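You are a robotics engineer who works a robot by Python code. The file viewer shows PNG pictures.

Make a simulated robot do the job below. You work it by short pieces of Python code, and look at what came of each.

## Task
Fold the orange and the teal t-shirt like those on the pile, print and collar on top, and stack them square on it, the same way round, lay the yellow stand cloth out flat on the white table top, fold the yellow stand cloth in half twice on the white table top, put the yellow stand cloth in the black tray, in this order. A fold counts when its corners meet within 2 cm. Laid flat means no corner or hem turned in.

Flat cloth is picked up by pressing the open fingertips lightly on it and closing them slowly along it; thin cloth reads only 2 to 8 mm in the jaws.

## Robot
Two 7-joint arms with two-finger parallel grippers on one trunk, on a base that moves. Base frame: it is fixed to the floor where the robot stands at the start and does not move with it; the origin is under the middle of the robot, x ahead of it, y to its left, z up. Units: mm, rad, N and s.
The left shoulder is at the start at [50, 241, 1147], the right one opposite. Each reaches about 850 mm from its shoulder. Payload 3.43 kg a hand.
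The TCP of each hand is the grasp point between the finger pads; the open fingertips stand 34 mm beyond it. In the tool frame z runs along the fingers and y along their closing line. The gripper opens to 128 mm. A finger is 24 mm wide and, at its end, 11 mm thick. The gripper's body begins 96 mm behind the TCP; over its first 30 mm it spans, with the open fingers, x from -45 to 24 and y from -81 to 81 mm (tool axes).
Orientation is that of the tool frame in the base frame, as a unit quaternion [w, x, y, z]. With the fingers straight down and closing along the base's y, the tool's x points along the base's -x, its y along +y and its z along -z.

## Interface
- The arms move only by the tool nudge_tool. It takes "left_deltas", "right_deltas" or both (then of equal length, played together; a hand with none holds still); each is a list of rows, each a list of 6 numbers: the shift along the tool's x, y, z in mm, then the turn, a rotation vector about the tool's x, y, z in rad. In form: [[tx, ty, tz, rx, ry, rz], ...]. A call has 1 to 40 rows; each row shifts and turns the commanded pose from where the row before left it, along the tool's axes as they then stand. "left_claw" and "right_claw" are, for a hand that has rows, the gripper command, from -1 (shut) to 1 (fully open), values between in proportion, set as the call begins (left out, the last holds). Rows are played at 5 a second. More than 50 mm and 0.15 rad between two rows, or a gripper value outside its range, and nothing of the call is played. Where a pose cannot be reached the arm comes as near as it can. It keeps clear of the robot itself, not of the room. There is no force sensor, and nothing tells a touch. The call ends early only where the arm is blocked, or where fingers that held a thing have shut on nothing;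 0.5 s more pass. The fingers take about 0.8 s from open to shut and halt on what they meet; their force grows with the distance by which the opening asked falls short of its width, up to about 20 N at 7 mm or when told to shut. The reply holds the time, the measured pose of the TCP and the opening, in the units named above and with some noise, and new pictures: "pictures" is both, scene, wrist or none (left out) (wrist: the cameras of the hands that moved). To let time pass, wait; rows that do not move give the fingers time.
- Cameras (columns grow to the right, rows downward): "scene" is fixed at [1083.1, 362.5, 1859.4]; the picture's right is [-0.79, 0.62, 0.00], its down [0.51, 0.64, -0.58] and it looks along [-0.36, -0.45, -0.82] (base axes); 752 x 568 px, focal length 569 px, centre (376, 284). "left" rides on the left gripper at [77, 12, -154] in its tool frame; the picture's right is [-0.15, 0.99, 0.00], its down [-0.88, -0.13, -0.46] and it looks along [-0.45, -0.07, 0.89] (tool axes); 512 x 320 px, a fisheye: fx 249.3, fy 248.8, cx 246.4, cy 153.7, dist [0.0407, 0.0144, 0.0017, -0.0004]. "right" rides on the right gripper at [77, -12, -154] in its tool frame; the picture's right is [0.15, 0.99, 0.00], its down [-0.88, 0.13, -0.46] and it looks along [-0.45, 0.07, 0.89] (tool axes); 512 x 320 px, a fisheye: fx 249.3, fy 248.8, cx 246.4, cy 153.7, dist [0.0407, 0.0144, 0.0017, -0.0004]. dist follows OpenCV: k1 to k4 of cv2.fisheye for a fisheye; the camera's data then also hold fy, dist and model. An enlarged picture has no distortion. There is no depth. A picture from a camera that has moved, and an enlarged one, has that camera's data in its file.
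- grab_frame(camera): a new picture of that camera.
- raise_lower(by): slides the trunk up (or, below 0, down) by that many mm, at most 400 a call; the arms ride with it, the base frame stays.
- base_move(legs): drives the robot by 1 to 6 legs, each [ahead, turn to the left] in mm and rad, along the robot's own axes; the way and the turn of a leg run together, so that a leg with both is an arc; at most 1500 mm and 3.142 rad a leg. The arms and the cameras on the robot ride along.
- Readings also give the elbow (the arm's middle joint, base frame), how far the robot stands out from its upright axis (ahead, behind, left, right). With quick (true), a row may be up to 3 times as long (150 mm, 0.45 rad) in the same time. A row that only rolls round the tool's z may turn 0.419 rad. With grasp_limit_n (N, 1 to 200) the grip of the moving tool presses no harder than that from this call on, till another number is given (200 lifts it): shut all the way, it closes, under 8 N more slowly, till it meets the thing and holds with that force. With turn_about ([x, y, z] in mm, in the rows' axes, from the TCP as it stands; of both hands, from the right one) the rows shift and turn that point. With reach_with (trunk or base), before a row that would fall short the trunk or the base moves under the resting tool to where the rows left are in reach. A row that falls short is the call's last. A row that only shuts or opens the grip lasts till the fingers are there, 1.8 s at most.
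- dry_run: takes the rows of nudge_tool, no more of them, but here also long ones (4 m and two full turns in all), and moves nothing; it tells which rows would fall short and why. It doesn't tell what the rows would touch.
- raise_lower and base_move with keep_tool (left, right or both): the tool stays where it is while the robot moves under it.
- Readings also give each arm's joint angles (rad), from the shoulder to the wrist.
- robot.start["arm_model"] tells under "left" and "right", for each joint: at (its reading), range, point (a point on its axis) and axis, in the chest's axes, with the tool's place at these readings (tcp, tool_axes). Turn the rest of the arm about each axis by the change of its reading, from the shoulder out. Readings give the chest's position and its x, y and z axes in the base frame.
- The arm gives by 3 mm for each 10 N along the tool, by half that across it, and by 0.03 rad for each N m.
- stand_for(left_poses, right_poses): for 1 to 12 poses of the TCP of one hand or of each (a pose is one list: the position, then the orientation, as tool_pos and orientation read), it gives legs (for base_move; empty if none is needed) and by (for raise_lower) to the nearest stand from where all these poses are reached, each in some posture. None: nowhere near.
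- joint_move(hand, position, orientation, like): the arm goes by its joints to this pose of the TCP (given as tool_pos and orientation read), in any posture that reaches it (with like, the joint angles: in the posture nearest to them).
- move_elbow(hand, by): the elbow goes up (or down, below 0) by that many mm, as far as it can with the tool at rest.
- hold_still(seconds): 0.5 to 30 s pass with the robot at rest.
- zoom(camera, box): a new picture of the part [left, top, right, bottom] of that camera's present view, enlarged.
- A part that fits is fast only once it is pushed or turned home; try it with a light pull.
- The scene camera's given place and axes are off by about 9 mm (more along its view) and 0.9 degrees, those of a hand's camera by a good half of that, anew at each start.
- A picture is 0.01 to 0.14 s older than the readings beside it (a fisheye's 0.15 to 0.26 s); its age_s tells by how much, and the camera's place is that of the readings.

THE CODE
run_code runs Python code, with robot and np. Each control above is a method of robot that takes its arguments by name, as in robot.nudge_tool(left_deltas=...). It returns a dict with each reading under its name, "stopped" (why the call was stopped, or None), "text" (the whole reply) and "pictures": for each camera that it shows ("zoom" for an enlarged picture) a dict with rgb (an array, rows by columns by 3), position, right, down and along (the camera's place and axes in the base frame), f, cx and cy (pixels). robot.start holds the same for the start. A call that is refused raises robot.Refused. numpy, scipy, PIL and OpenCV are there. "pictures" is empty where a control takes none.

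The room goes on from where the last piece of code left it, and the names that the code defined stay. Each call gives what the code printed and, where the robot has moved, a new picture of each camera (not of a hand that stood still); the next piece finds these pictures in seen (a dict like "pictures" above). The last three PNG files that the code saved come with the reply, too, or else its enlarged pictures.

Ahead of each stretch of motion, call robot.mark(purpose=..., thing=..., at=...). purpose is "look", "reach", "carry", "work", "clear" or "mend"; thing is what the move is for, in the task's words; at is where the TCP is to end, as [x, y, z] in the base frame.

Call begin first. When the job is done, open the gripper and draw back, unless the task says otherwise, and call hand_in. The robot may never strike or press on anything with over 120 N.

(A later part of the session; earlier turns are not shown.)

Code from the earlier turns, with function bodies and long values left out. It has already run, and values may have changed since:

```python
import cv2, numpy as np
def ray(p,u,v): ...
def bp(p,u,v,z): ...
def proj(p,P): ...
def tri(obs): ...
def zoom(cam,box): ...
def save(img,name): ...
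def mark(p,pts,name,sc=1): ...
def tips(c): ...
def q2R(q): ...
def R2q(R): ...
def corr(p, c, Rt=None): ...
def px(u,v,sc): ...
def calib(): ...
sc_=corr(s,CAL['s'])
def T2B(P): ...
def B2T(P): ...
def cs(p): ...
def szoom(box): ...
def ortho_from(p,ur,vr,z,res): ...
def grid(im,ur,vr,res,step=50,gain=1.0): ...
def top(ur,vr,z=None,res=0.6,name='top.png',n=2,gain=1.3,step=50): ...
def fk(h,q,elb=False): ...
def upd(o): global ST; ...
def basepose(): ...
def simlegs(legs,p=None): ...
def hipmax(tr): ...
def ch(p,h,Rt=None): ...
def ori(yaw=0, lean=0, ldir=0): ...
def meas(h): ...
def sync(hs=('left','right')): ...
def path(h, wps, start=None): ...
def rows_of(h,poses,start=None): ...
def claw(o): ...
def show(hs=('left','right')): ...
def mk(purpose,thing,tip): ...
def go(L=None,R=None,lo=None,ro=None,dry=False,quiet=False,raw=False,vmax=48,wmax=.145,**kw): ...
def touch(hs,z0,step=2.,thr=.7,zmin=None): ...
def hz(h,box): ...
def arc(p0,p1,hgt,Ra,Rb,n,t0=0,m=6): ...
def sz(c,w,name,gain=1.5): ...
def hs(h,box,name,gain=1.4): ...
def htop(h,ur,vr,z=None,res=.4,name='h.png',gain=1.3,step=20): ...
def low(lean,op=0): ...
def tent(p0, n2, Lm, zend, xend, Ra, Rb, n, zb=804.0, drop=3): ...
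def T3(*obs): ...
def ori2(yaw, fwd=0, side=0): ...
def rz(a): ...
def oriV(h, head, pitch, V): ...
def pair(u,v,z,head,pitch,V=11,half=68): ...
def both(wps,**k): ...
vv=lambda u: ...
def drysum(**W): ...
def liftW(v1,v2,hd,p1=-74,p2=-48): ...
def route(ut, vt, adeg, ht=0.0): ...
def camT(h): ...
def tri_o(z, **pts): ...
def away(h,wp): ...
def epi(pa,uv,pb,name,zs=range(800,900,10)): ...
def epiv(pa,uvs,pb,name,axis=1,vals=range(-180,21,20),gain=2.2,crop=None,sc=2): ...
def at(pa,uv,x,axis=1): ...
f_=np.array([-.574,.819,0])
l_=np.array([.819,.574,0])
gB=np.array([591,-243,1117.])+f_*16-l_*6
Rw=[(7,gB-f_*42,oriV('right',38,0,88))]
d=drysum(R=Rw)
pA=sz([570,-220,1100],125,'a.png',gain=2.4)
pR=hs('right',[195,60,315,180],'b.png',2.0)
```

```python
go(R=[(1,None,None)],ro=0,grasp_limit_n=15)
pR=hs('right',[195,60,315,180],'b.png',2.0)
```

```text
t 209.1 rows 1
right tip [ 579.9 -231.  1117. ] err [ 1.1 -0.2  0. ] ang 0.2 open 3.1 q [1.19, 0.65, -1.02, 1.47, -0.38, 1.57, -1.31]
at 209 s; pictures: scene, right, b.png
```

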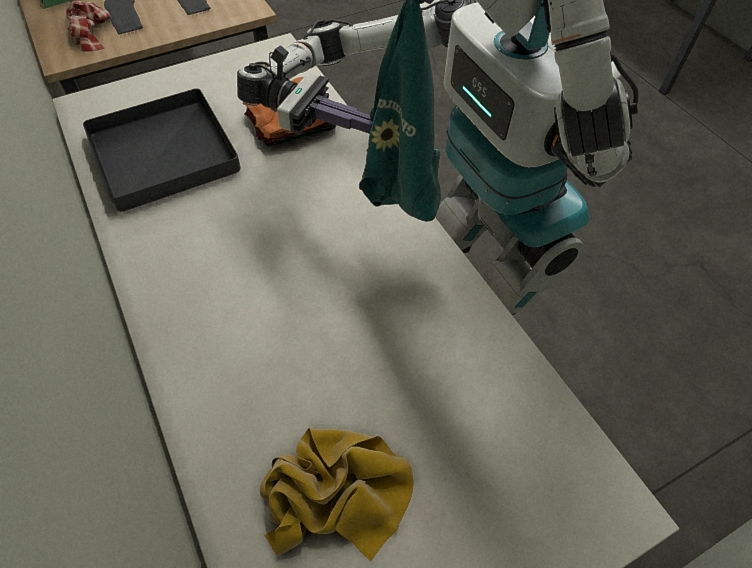

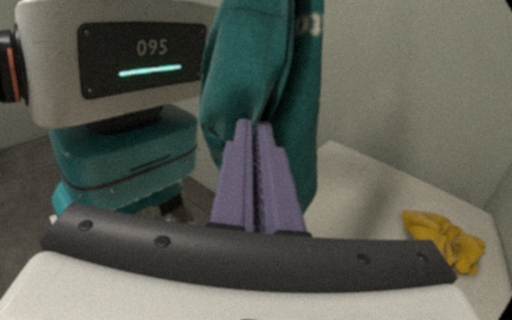

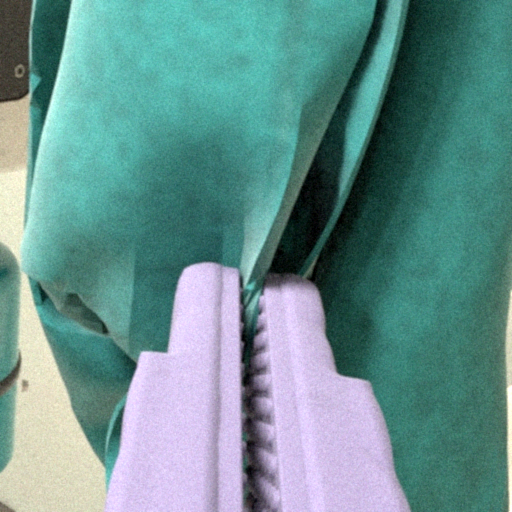

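```python
VC=-195
Lw=[(9,[570,-120,1380],ori(20,42,135)),(20,[620,VC+140,1350],oriV('left',0,-42,25))]
Rw=[(9,[600,-310,1200],oriV('right',12,-15,60)),(20,[620,VC-140,1350],oriV('right',0,-42,25))]
pl=path('left',Lw);pr=path('right',Rw);print([round(np.linalg.norm(a[0]-b[0])) for a,b in zip(pl,pr)])
d=drysum(L=Lw,R=Rw);print(d)
if 'every' in d:
    mk('work','teal t-shirt',[620,VC-140,1350]);go(L=Lw,R=Rw,grasp_limit_n=20)
    pA=sz([620,VC,1120],330,'a.png',gain=2.4)
```

```text
[283, 280, 276, 272, 268, 266, 265, 265, 263, 261, 258, 256, 256, 257, 261, 265, 270, 275, 279, 280]
every row is in reach
t 213.9 rows 20
left tip [ 620.6  -55.  1350.1] err [ 0.6 -0.   0.1] ang 0.4 open 2.0 q [2.5, 0.85, -1.3, 1.72, -1.12, 1.61, -0.58]
right tip [ 621.1 -334.6 1349.8] err [ 1.1  0.4 -0.2] ang 0.3 open 3.1 q [2.29, 0.78, -1.02, 1.7, -1.24, 1.73, -0.55]
at 214 s; pictures: scene, right, left, a.png
```

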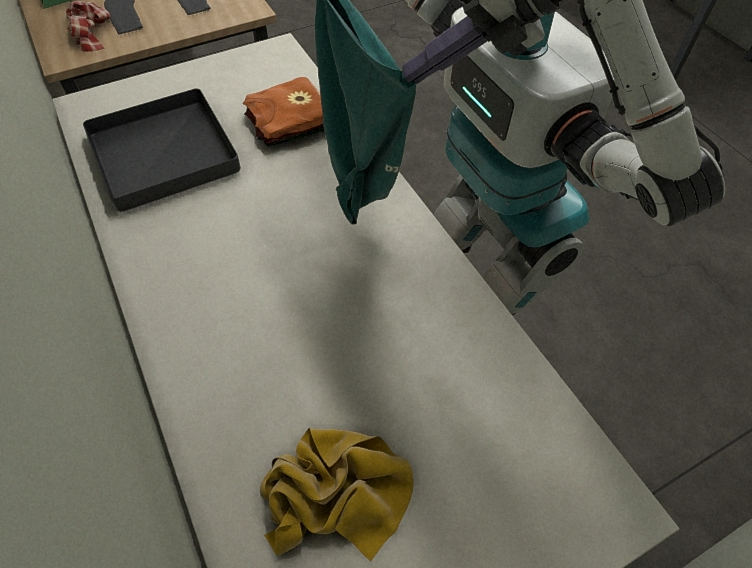

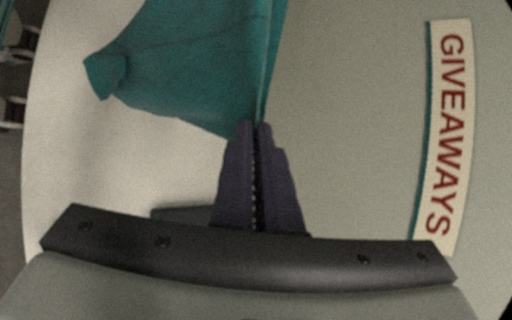

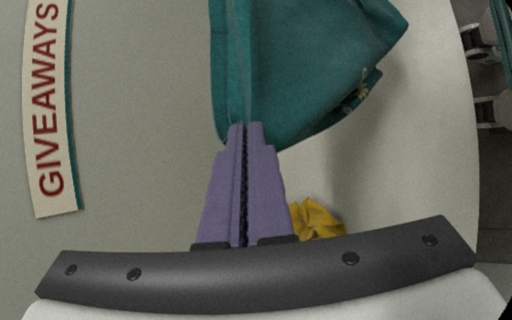

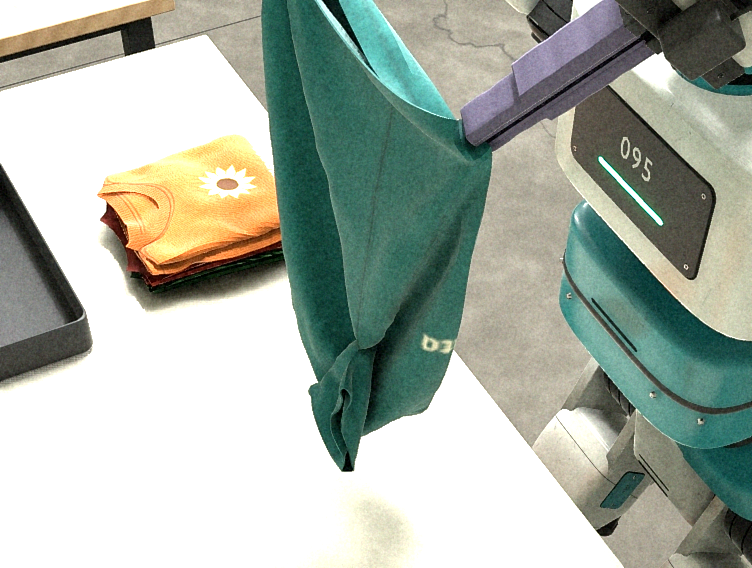

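```python
Lw=[(9,[720,VC+75,1345],ori(115,55,145)),(18,[850,VC+12,1335],ori(145,62,142))]
Rw=[(9,[775,VC-75,1345],ori(-65,55,-145)),(18,[895,VC-12,1335],ori(-35,62,-142))]
L2=[(27,[760,VC+12,1130],ori(145,48,125)),(36,[620,VC+12,940],ori(145,42,100)),(43,[505,VC+12,832],ori(145,42,82))]
R2=[(27,[800,VC-12,1130],ori(-35,48,-125)),(36,[660,VC-12,940],ori(-35,42,-100)),(43,[545,VC-12,836],ori(-35,42,-82))]
d=drysum(L=Lw+L2,R=Rw+R2);print(d)
if 'every' in d:
    mk('mend','teal t-shirt',[850,VC+12,1335]);go(L=Lw,R=Rw)
    pA=sz([870,VC,1120],330,'a.png',gain=2.4)
```

```text
every row is in reach
t 219.1 rows 18
left tip [ 849.7 -183.9 1334.4] err [-0.3 -0.9 -0.6] ang 0.3 open 2.0 q [2.23, 0.48, -1.52, 1.31, -1.39, 1.0, 0.38]
right tip [ 896.8 -208.2 1334.5] err [ 1.8 -1.2 -0.5] ang 0.5 open 3.1 q [1.99, 0.31, -1.15, 1.04, -1.64, 1.16, -1.71]
at 219 s; pictures: scene, right, left, a.png
```

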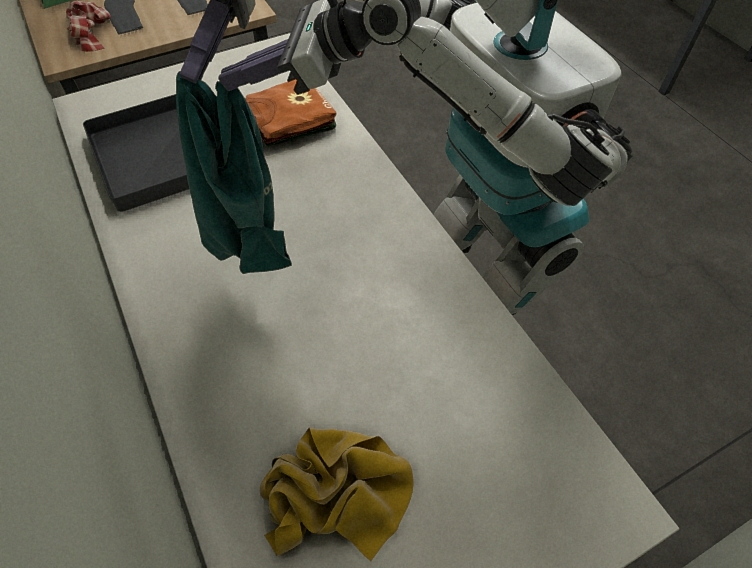

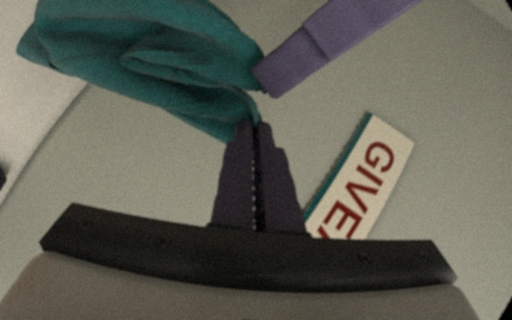

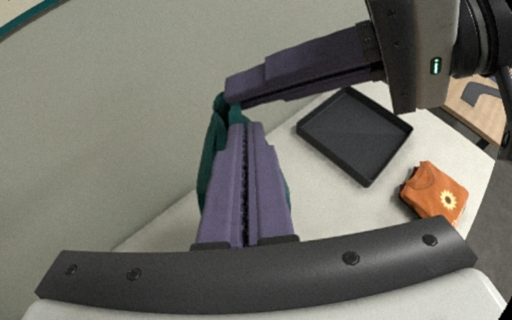

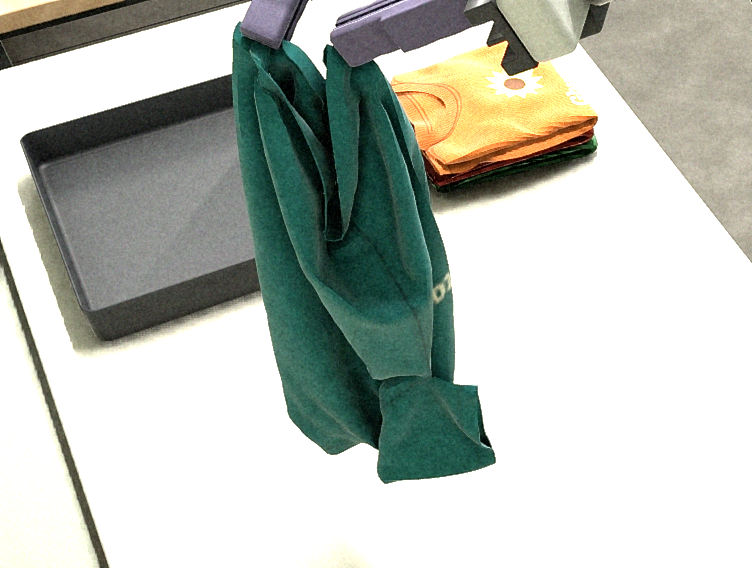

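```python
L2=[(4,[845,VC+12,1270],None),(11,[740,VC+12,1120],ori(145,50,127)),(19,[615,VC+12,950],ori(145,42,100)),(26,[500,VC+12,832],ori(145,42,82))]
R2=[(4,[885,VC-12,1270],None),(11,[778,VC-12,1120],ori(-35,50,-127)),(19,[652,VC-12,950],ori(-35,42,-100)),(26,[535,VC-12,840],ori(-35,42,-82))]
d=drysum(L=L2,R=R2);print(d)
if 'every' in d:
    go(L=L2,R=R2)
    top((440,1040),(-480,80),name='a.png',z=815,gain=2.2)
```

```text
every row is in reach
t 227.4 rows 26
left tip [ 499.6 -183.6  832.5] err [-0.4 -0.6  0.5] ang 0.2 open 2.0 q [1.55, 0.9, -2.0, 2.33, -1.63, 0.56, 0.72]
right tip [ 535.4 -207.7  840.4] err [ 0.4 -0.7  0.4] ang 0.4 open 3.1 q [1.14, 0.9, -1.46, 2.2, -1.56, 0.89, -1.39]
at 227 s; pictures: scene, right, left, a.png
```

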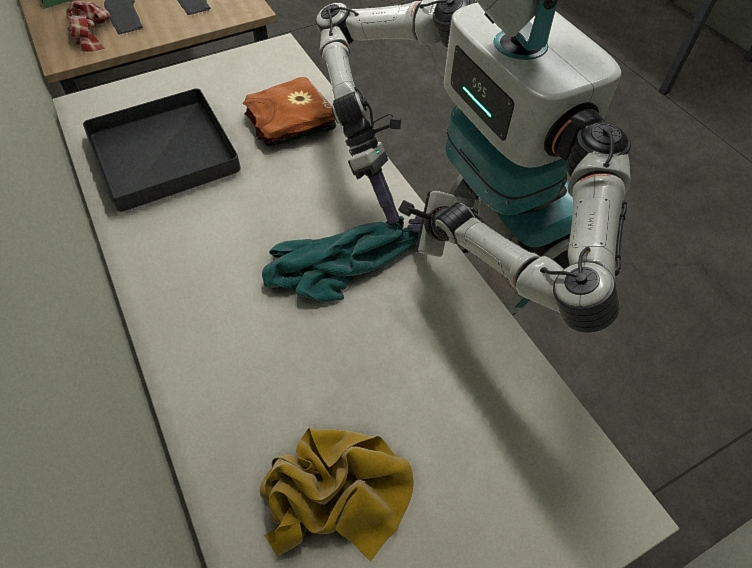

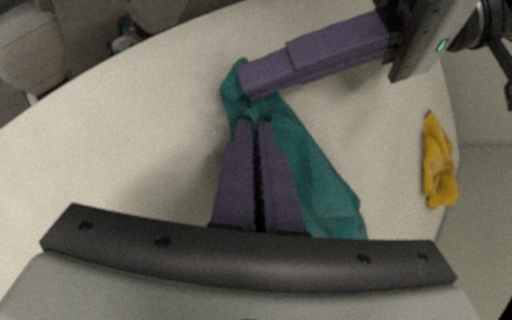

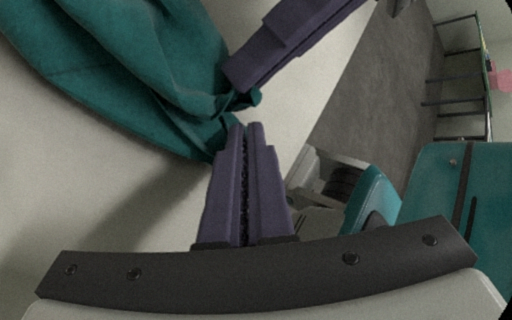

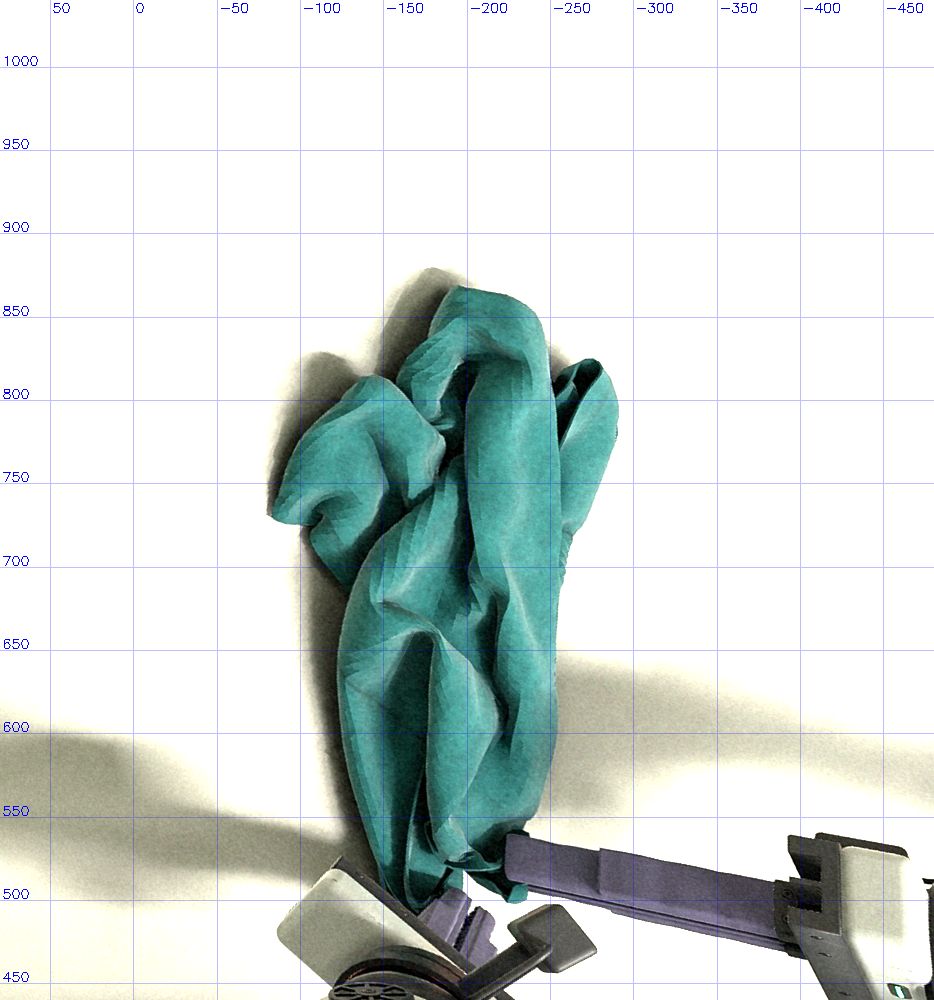

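```python
pA=sz([600,-180,830],125,'a.png',gain=2.8);pL=hs('left',[20,0,260,190],'b.png',2.4)
```

```text
at 227 s; pictures: a.png, b.png
```

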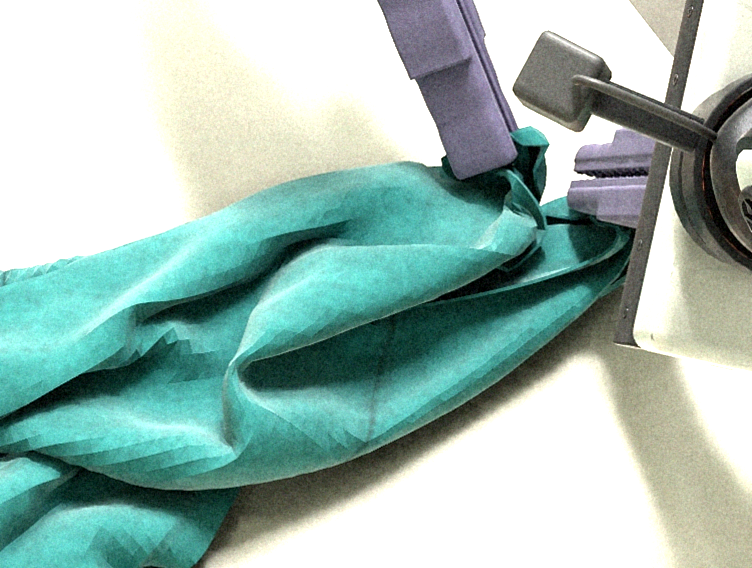

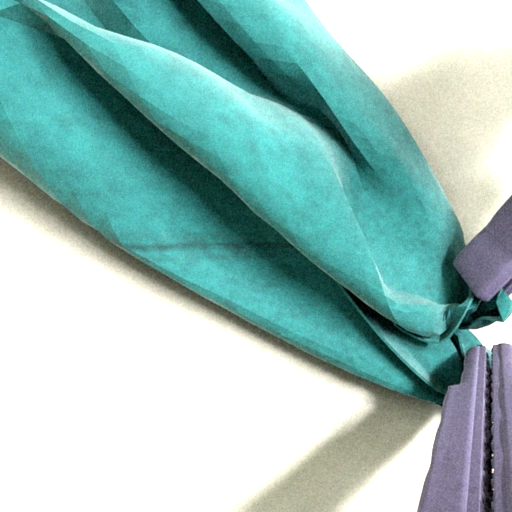

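```python
R2=[(10,[540,-270,975],ori(-50,42,-82))]
d=drysum(R=R2);print(d)
if 'every' in d:
    go(R=R2)
    pA=sz([600,-200,860],150,'a.png',gain=2.8);pL=hs('left',[20,0,300,200],'b.png',2.4)
```

```text
every row is in reach
t 229.7 rows 10
right tip [ 541.4 -270.8  976.1] err [ 1.4 -0.8  1.1] ang 0.2 open 3.1 q [1.39, 1.1, -1.24, 2.24, -1.1, 1.16, -1.21]
at 230 s; pictures: scene, right, a.png, b.png
```

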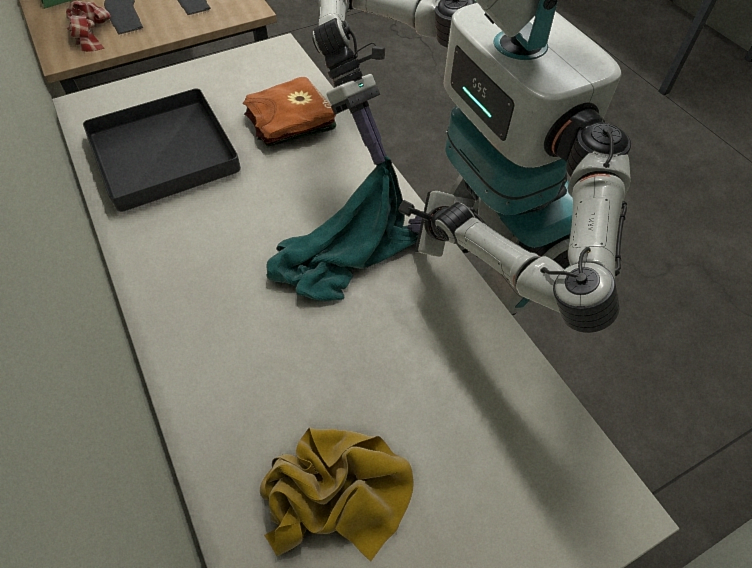

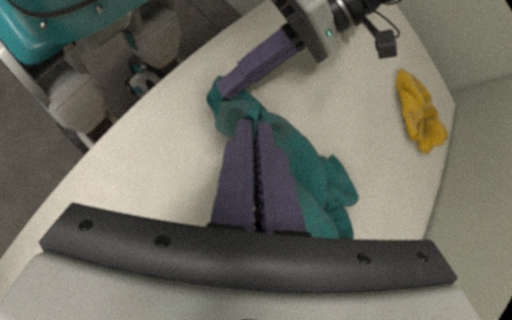

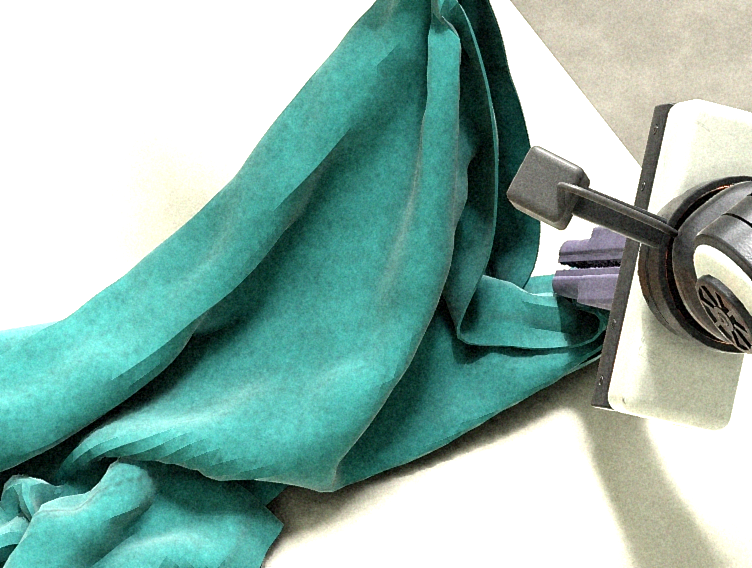

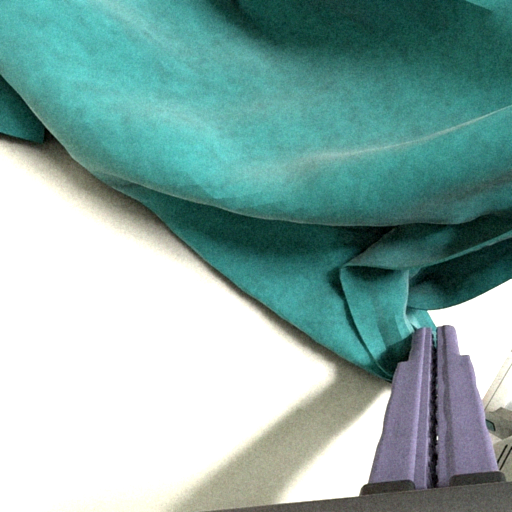

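```python
mk('reach','teal t-shirt',[545,-215,890])
go(L=[(3,None,None),(7,[497,-150,875],ori(125,40,85)),(13,[490,-110,900],ori(70,35,85))],lo=40,grasp_limit_n=200,quiet=True)
o=upd(robot.base_move(legs=[[-130,0]],keep_tool='right'));sync();print(basepose());show()
Lw=[(12,[478,-185,915],ori(5,52,158))]
d=drysum(L=Lw);print(d)
if 'every' in d: go(L=Lw)
pA=sz([560,-220,880],140,'a.png',gain=2.8);pL=hs('left',[130,0,370,220],'b.png',2.4)
```

```text
(np.float64(88.07009685964482), np.float64(-191.78682968111437), np.float64(-0.014836852887602364))
left tip [ 358.8 -107.3  900.4] err [0. 0. 0.] ang 0.0 open 39.8 q [1.74, 1.2, -1.86, 2.5, -1.38, 0.87, -0.71]
right tip [ 540.5 -269.8  975.6] err [0. 0. 0.] ang 0.0 open 3.1 q [1.42, 0.84, -1.26, 1.71, -1.09, 1.3, -1.45]
left hand would fall short: row 1, 2, 3, 12 (row 1: joint 4 at its end ; short by 2.0 mm and 0.07 rad; the last pose is in reach with the trunk moved by 50.0 mm
at 238 s; pictures: scene, left, a.png, b.png
```

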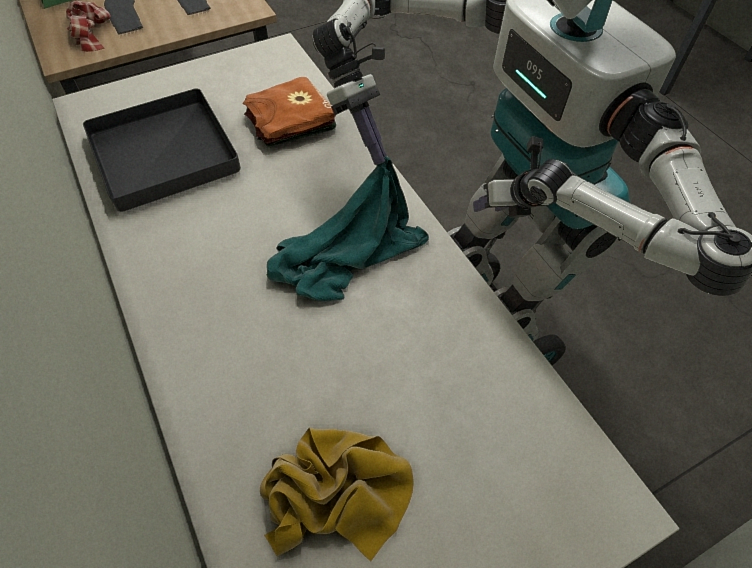

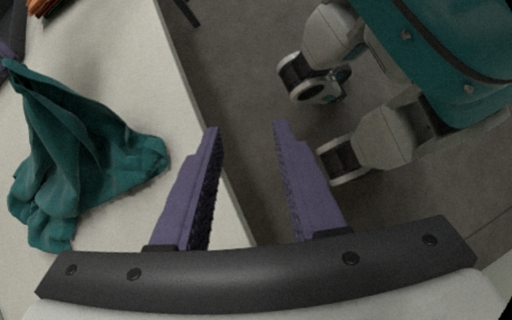

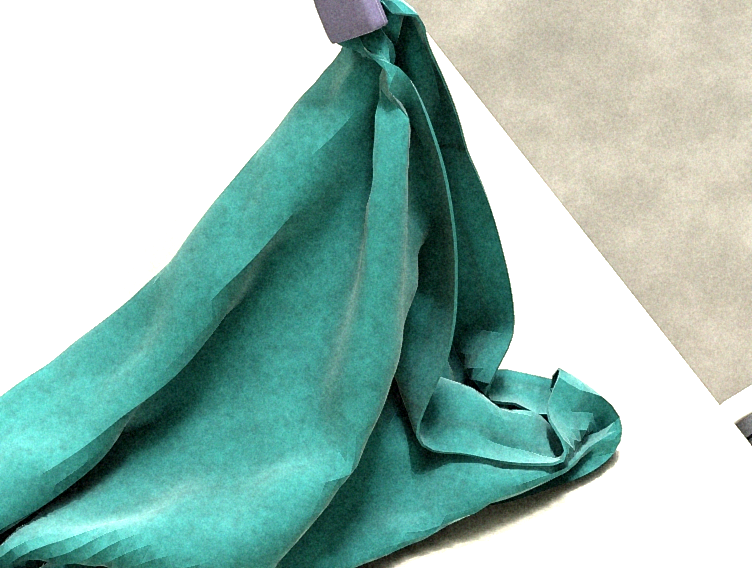

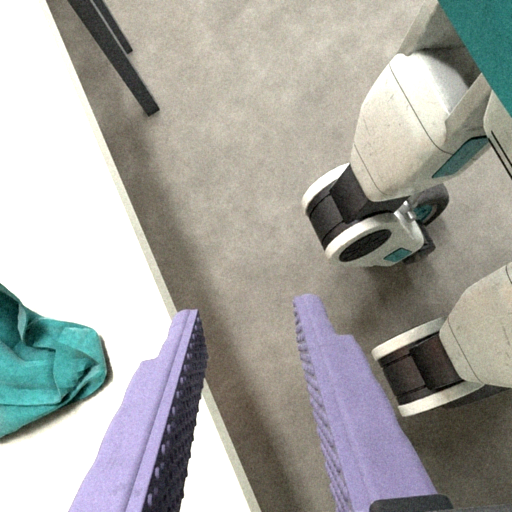

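```python
Lw=[(5,[430,-125,900],ori(50,35,105)),(13,[485,-190,900],ori(8,50,152))]
d=drysum(L=Lw);print(d)
if 'every' in d: go(L=Lw)
pA=sz([560,-220,880],140,'a.png',gain=2.8);pL=hs('left',[130,0,370,220],'b.png',2.4)
```

```text
every row is in reach
t 240.6 rows 13
left tip [ 486.1 -191.5  899.9] err [ 1.1 -1.5 -0.1] ang 0.2 open 39.8 q [1.72, 0.41, -2.02, 2.51, -2.69, 1.4, -0.64]
at 241 s; pictures: scene, left, a.png, b.png
```

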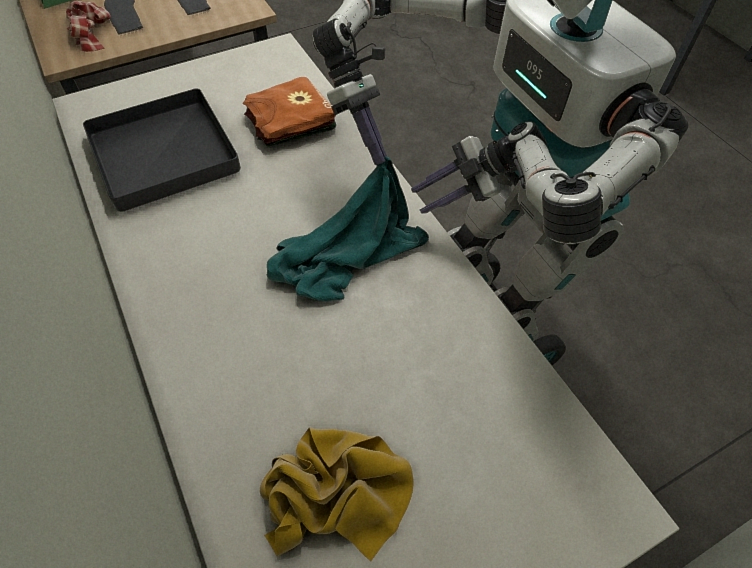

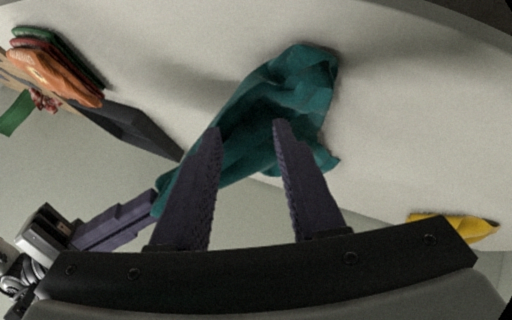

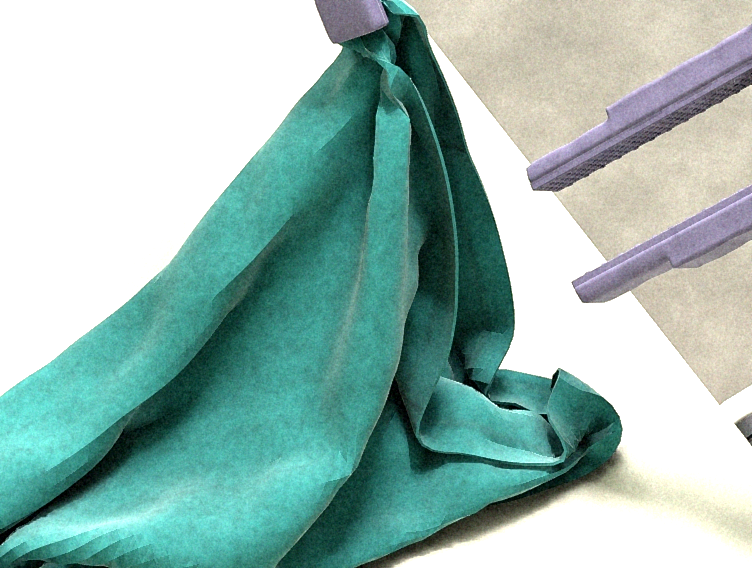

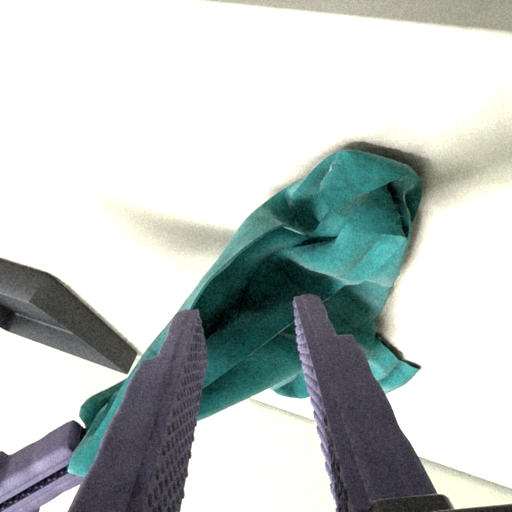

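```python
def avgzoom(cam,box,name,n=4,gain=3.,sc=2,rot=False,gam=1.):
    ps=[(szoom(box) if cam=='scene' else hz(cam,box)) for i in range(n)]
    a=np.mean([p['rgb'].astype(float) for p in ps],0);p=ps[0];p['rgb']=a
    im=cv2.resize(np.clip(255*(a*gain/255)**gam,0,255).astype(np.uint8),None,fx=sc,fy=sc,interpolation=cv2.INTER_CUBIC)
    save(im,name);return p
pL=avgzoom('left',[185,55,335,205],'b.png',gain=3.5)
q=proj(sc_,T2B([545,-225,890]));pA=avgzoom('scene',[q[0]-62,q[1]-47,q[0]+63,q[1]+47],'a.png',gain=4.)
```

```text
at 241 s; pictures: b.png, a.png
```

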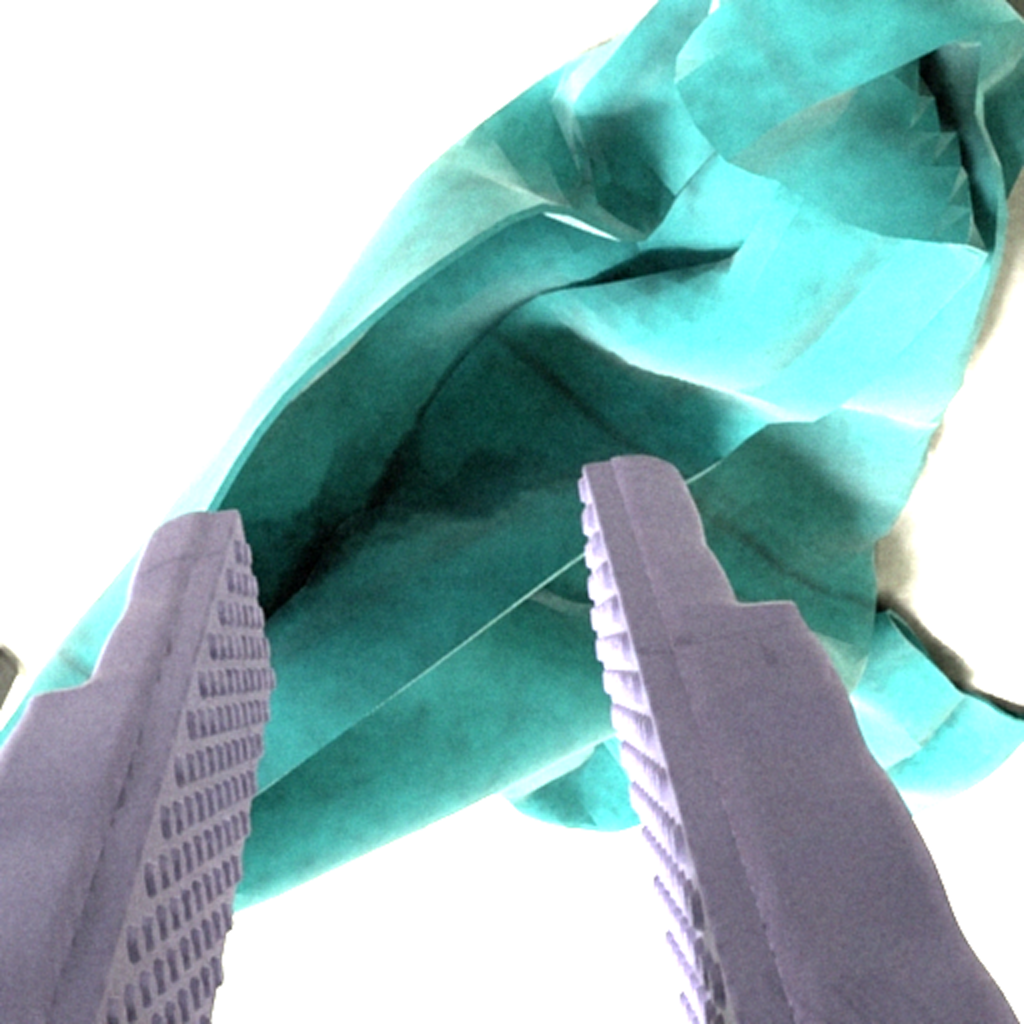

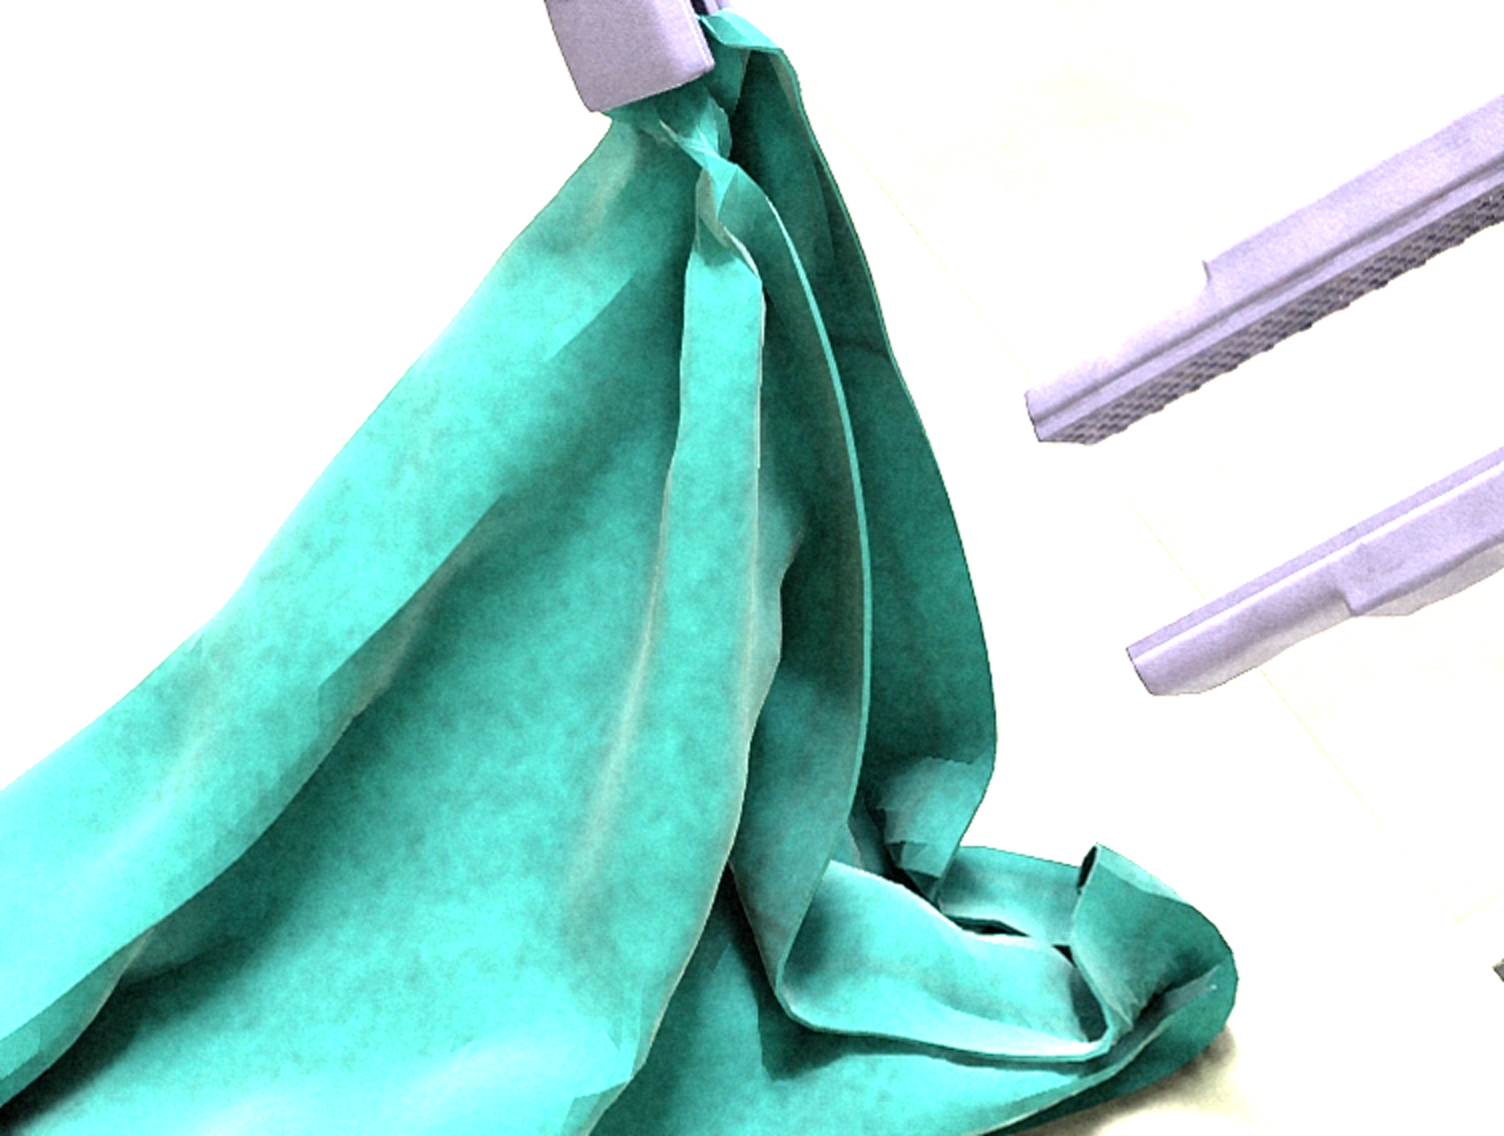

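```python
epiv(pL,[(335,246.5),(384,212),(250,308),(495,130),(247,168)],pA,'a.png',axis=0,vals=range(480,641,10),gain=4.,crop=[300,250,650,568],sc=3)
print(T3((pL,335,246.5),(pA,396,471)),T3((pL,384,212),(pA,393,505)))
```

```text
(array([ 560.9, -175.8,  843.4]), [np.float64(0.9), np.float64(0.9)]) (array([ 563.2, -167.7,  827.1]), [np.float64(3.7), np.float64(3.7)])
at 241 s; pictures: a.png
```

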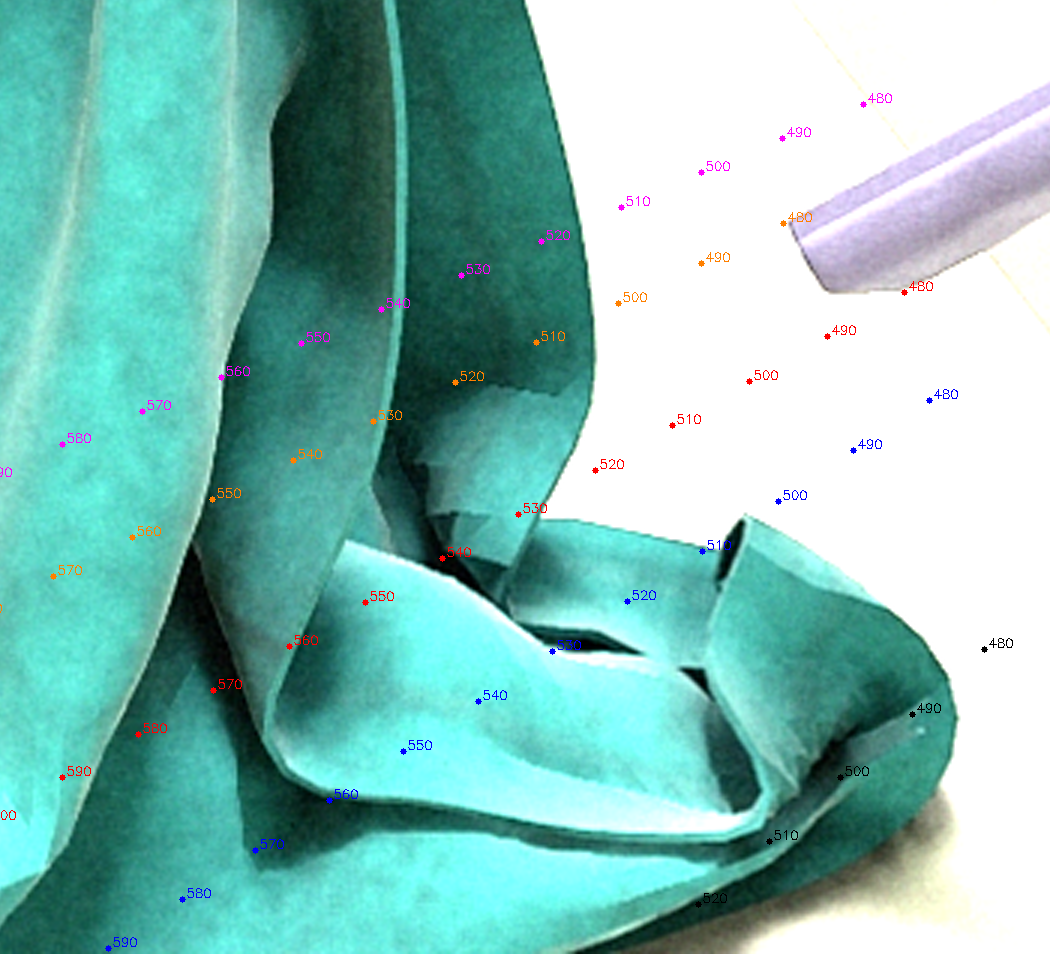

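```python
for t in(0.2,.35,.5,.65,.8):
    uv=np.array([335,246.5])*(1-t)+np.array([247,168])*t
    print(t,T3((pL,*uv),(pA,374,456)))
# edge of the outer fold
epiv(pA,[(375,370),(355,460),(330,530),(385,500),(365,470)],pL,'b.png',axis=2,vals=range(820,921,10),gain=3.5,sc=2)
for uv in[(375,370),(355,460),(330,530)]:print([at(pA,uv,z,2) for z in(840,860,880)])
```

```text
0.2 (array([ 563.4, -186. ,  839.6]), [np.float64(1.5), np.float64(1.5)])
0.35 (array([ 561.8, -190.4,  836.3]), [np.float64(0.1), np.float64(0.1)])
0.5 (array([ 560.1, -194.7,  833.1]), [np.float64(1.7), np.float64(1.7)])
0.65 (array([ 558.4, -199.1,  829.8]), [np.float64(3.4), np.float64(3.4)])
0.8 (array([ 556.7, -203.5,  826.6]), [np.float64(5.0), np.float64(5.0)])
[array([ 542. , -225.8,  840. ]), array([ 551.2, -210.5,  860. ]), array([ 560.4, -195.2,  880. ])]
[array([ 570.8, -189.1,  840. ]), array([ 579.5, -174.6,  860. ]), array([ 588.1, -160. ,  880. ])]
[array([ 595.7, -163.2,  840. ]), array([ 603.8, -149.2,  860. ]), array([ 612. , -135.1,  880. ])]
at 241 s; pictures: b.png
```

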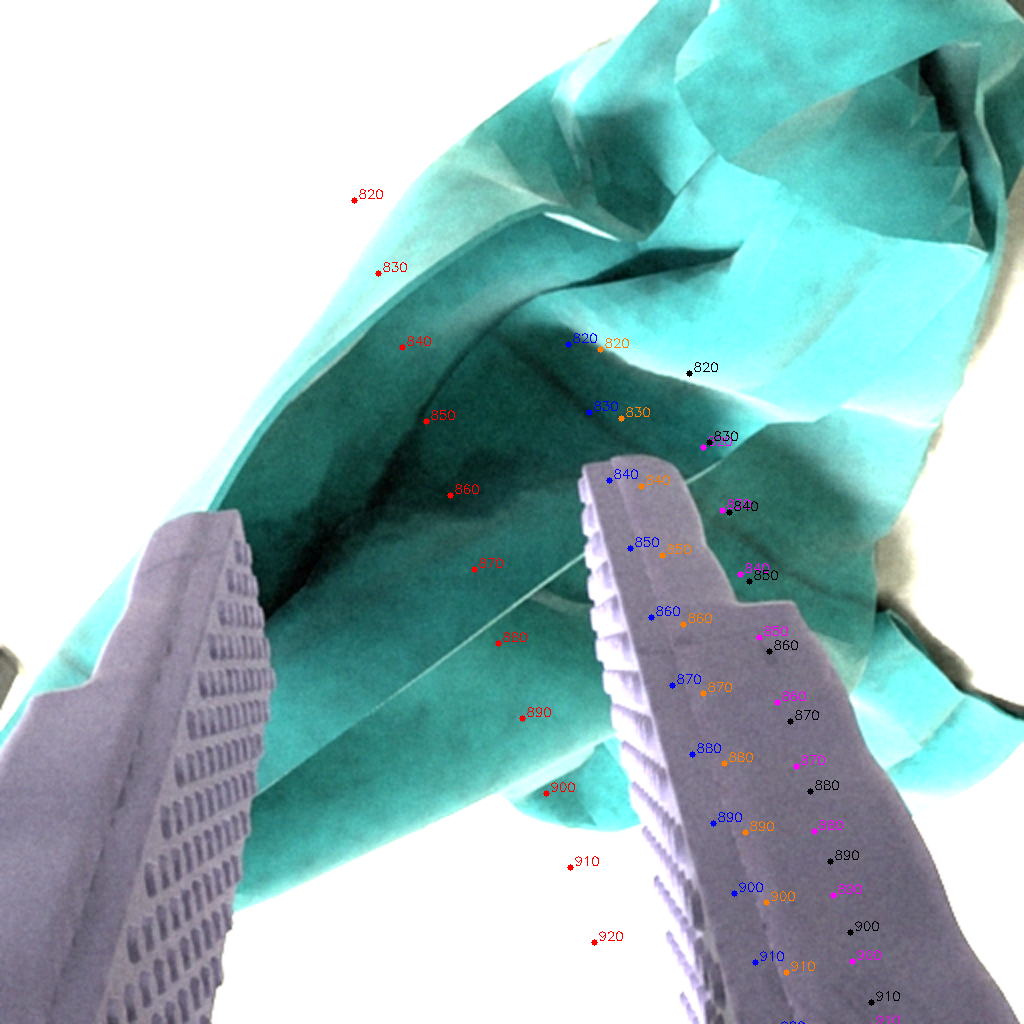

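```python
def frame(z,yh):
    z=np.array(z,float);z/=np.linalg.norm(z);y=np.array(yh,float);y-=z*(y@z);y/=np.linalg.norm(y);return np.stack([np.cross(y,z),y,z],1)
s_=np.array([.12,-.88,-.45]);Qg=frame(s_,[-.9,.1,-.4]);print(Qg)
E=np.array([558,-178,847.])
Lw=[(6,[520,-135,893],ori(55,52,110)),(12,E-Qg[:,2]*15,Qg)]
d=drysum(L=Lw);print(d)
if 'every' in d: go(L=Lw,lo=26)
pA=sz([560,-190,850],125,'a.png',gain=3.2);pL=hs('left',[190,75,310,195],'b.png',2.8)
```

```text
[[-0.4 -0.9  0.1]
 [-0.5  0.1 -0.9]
 [ 0.8 -0.4 -0.5]]
every row is in reach
t 244.6 rows 17
left tip [ 556.  -164.2  854.9] err [-0.2  0.5  1.1] ang 0.2 open 25.8 q [1.21, 0.94, -1.64, 1.78, -0.72, 0.51, -1.83]
at 245 s; pictures: scene, left, a.png, b.png
```

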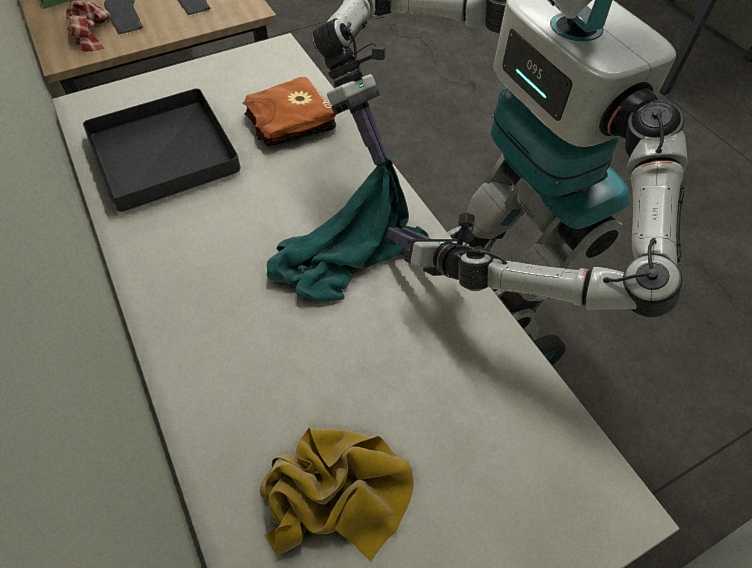

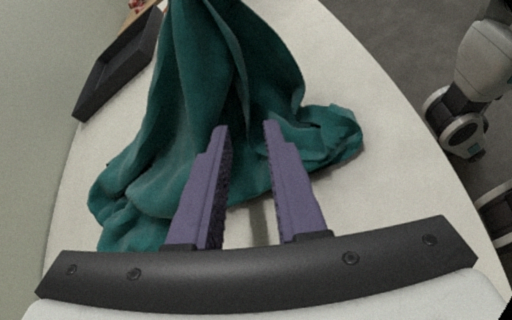

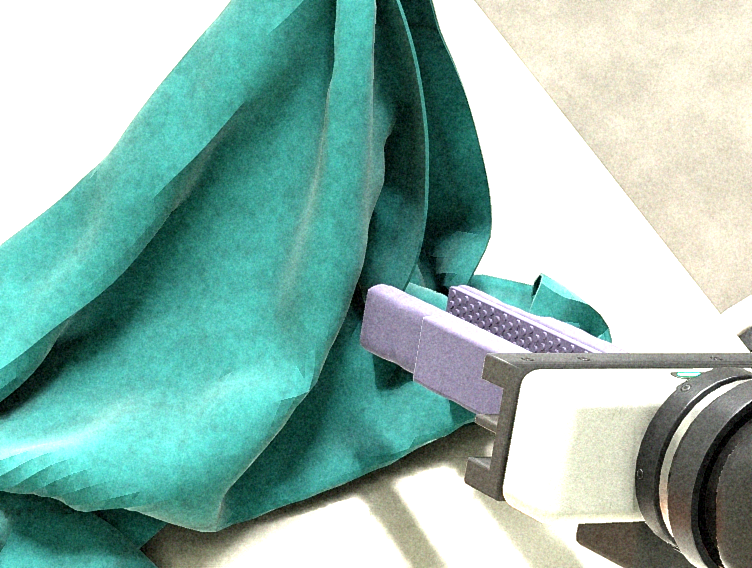

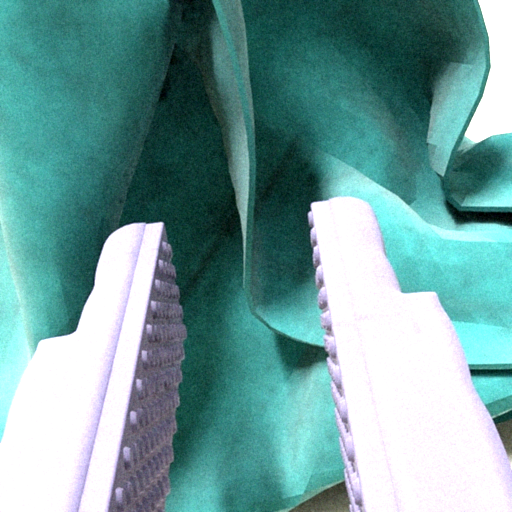

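```python
go(L=[(5,E+Qg[:,2]*18,None)],quiet=True)
hs('left',[190,75,310,195],'a.png',2.8)
go(L=[(1,None,None)],lo=0,grasp_limit_n=20)
pL=hs('left',[190,75,310,195],'b.png',2.8)
```

```text
t 247.7 rows 1
left tip [ 559.9 -193.9  839. ] err [-0.2  0.   0.2] ang 0.3 open 2.0 q [1.22, 0.84, -1.69, 1.74, -0.71, 0.44, -1.83]
at 248 s; pictures: scene, left, a.png, b.png
```

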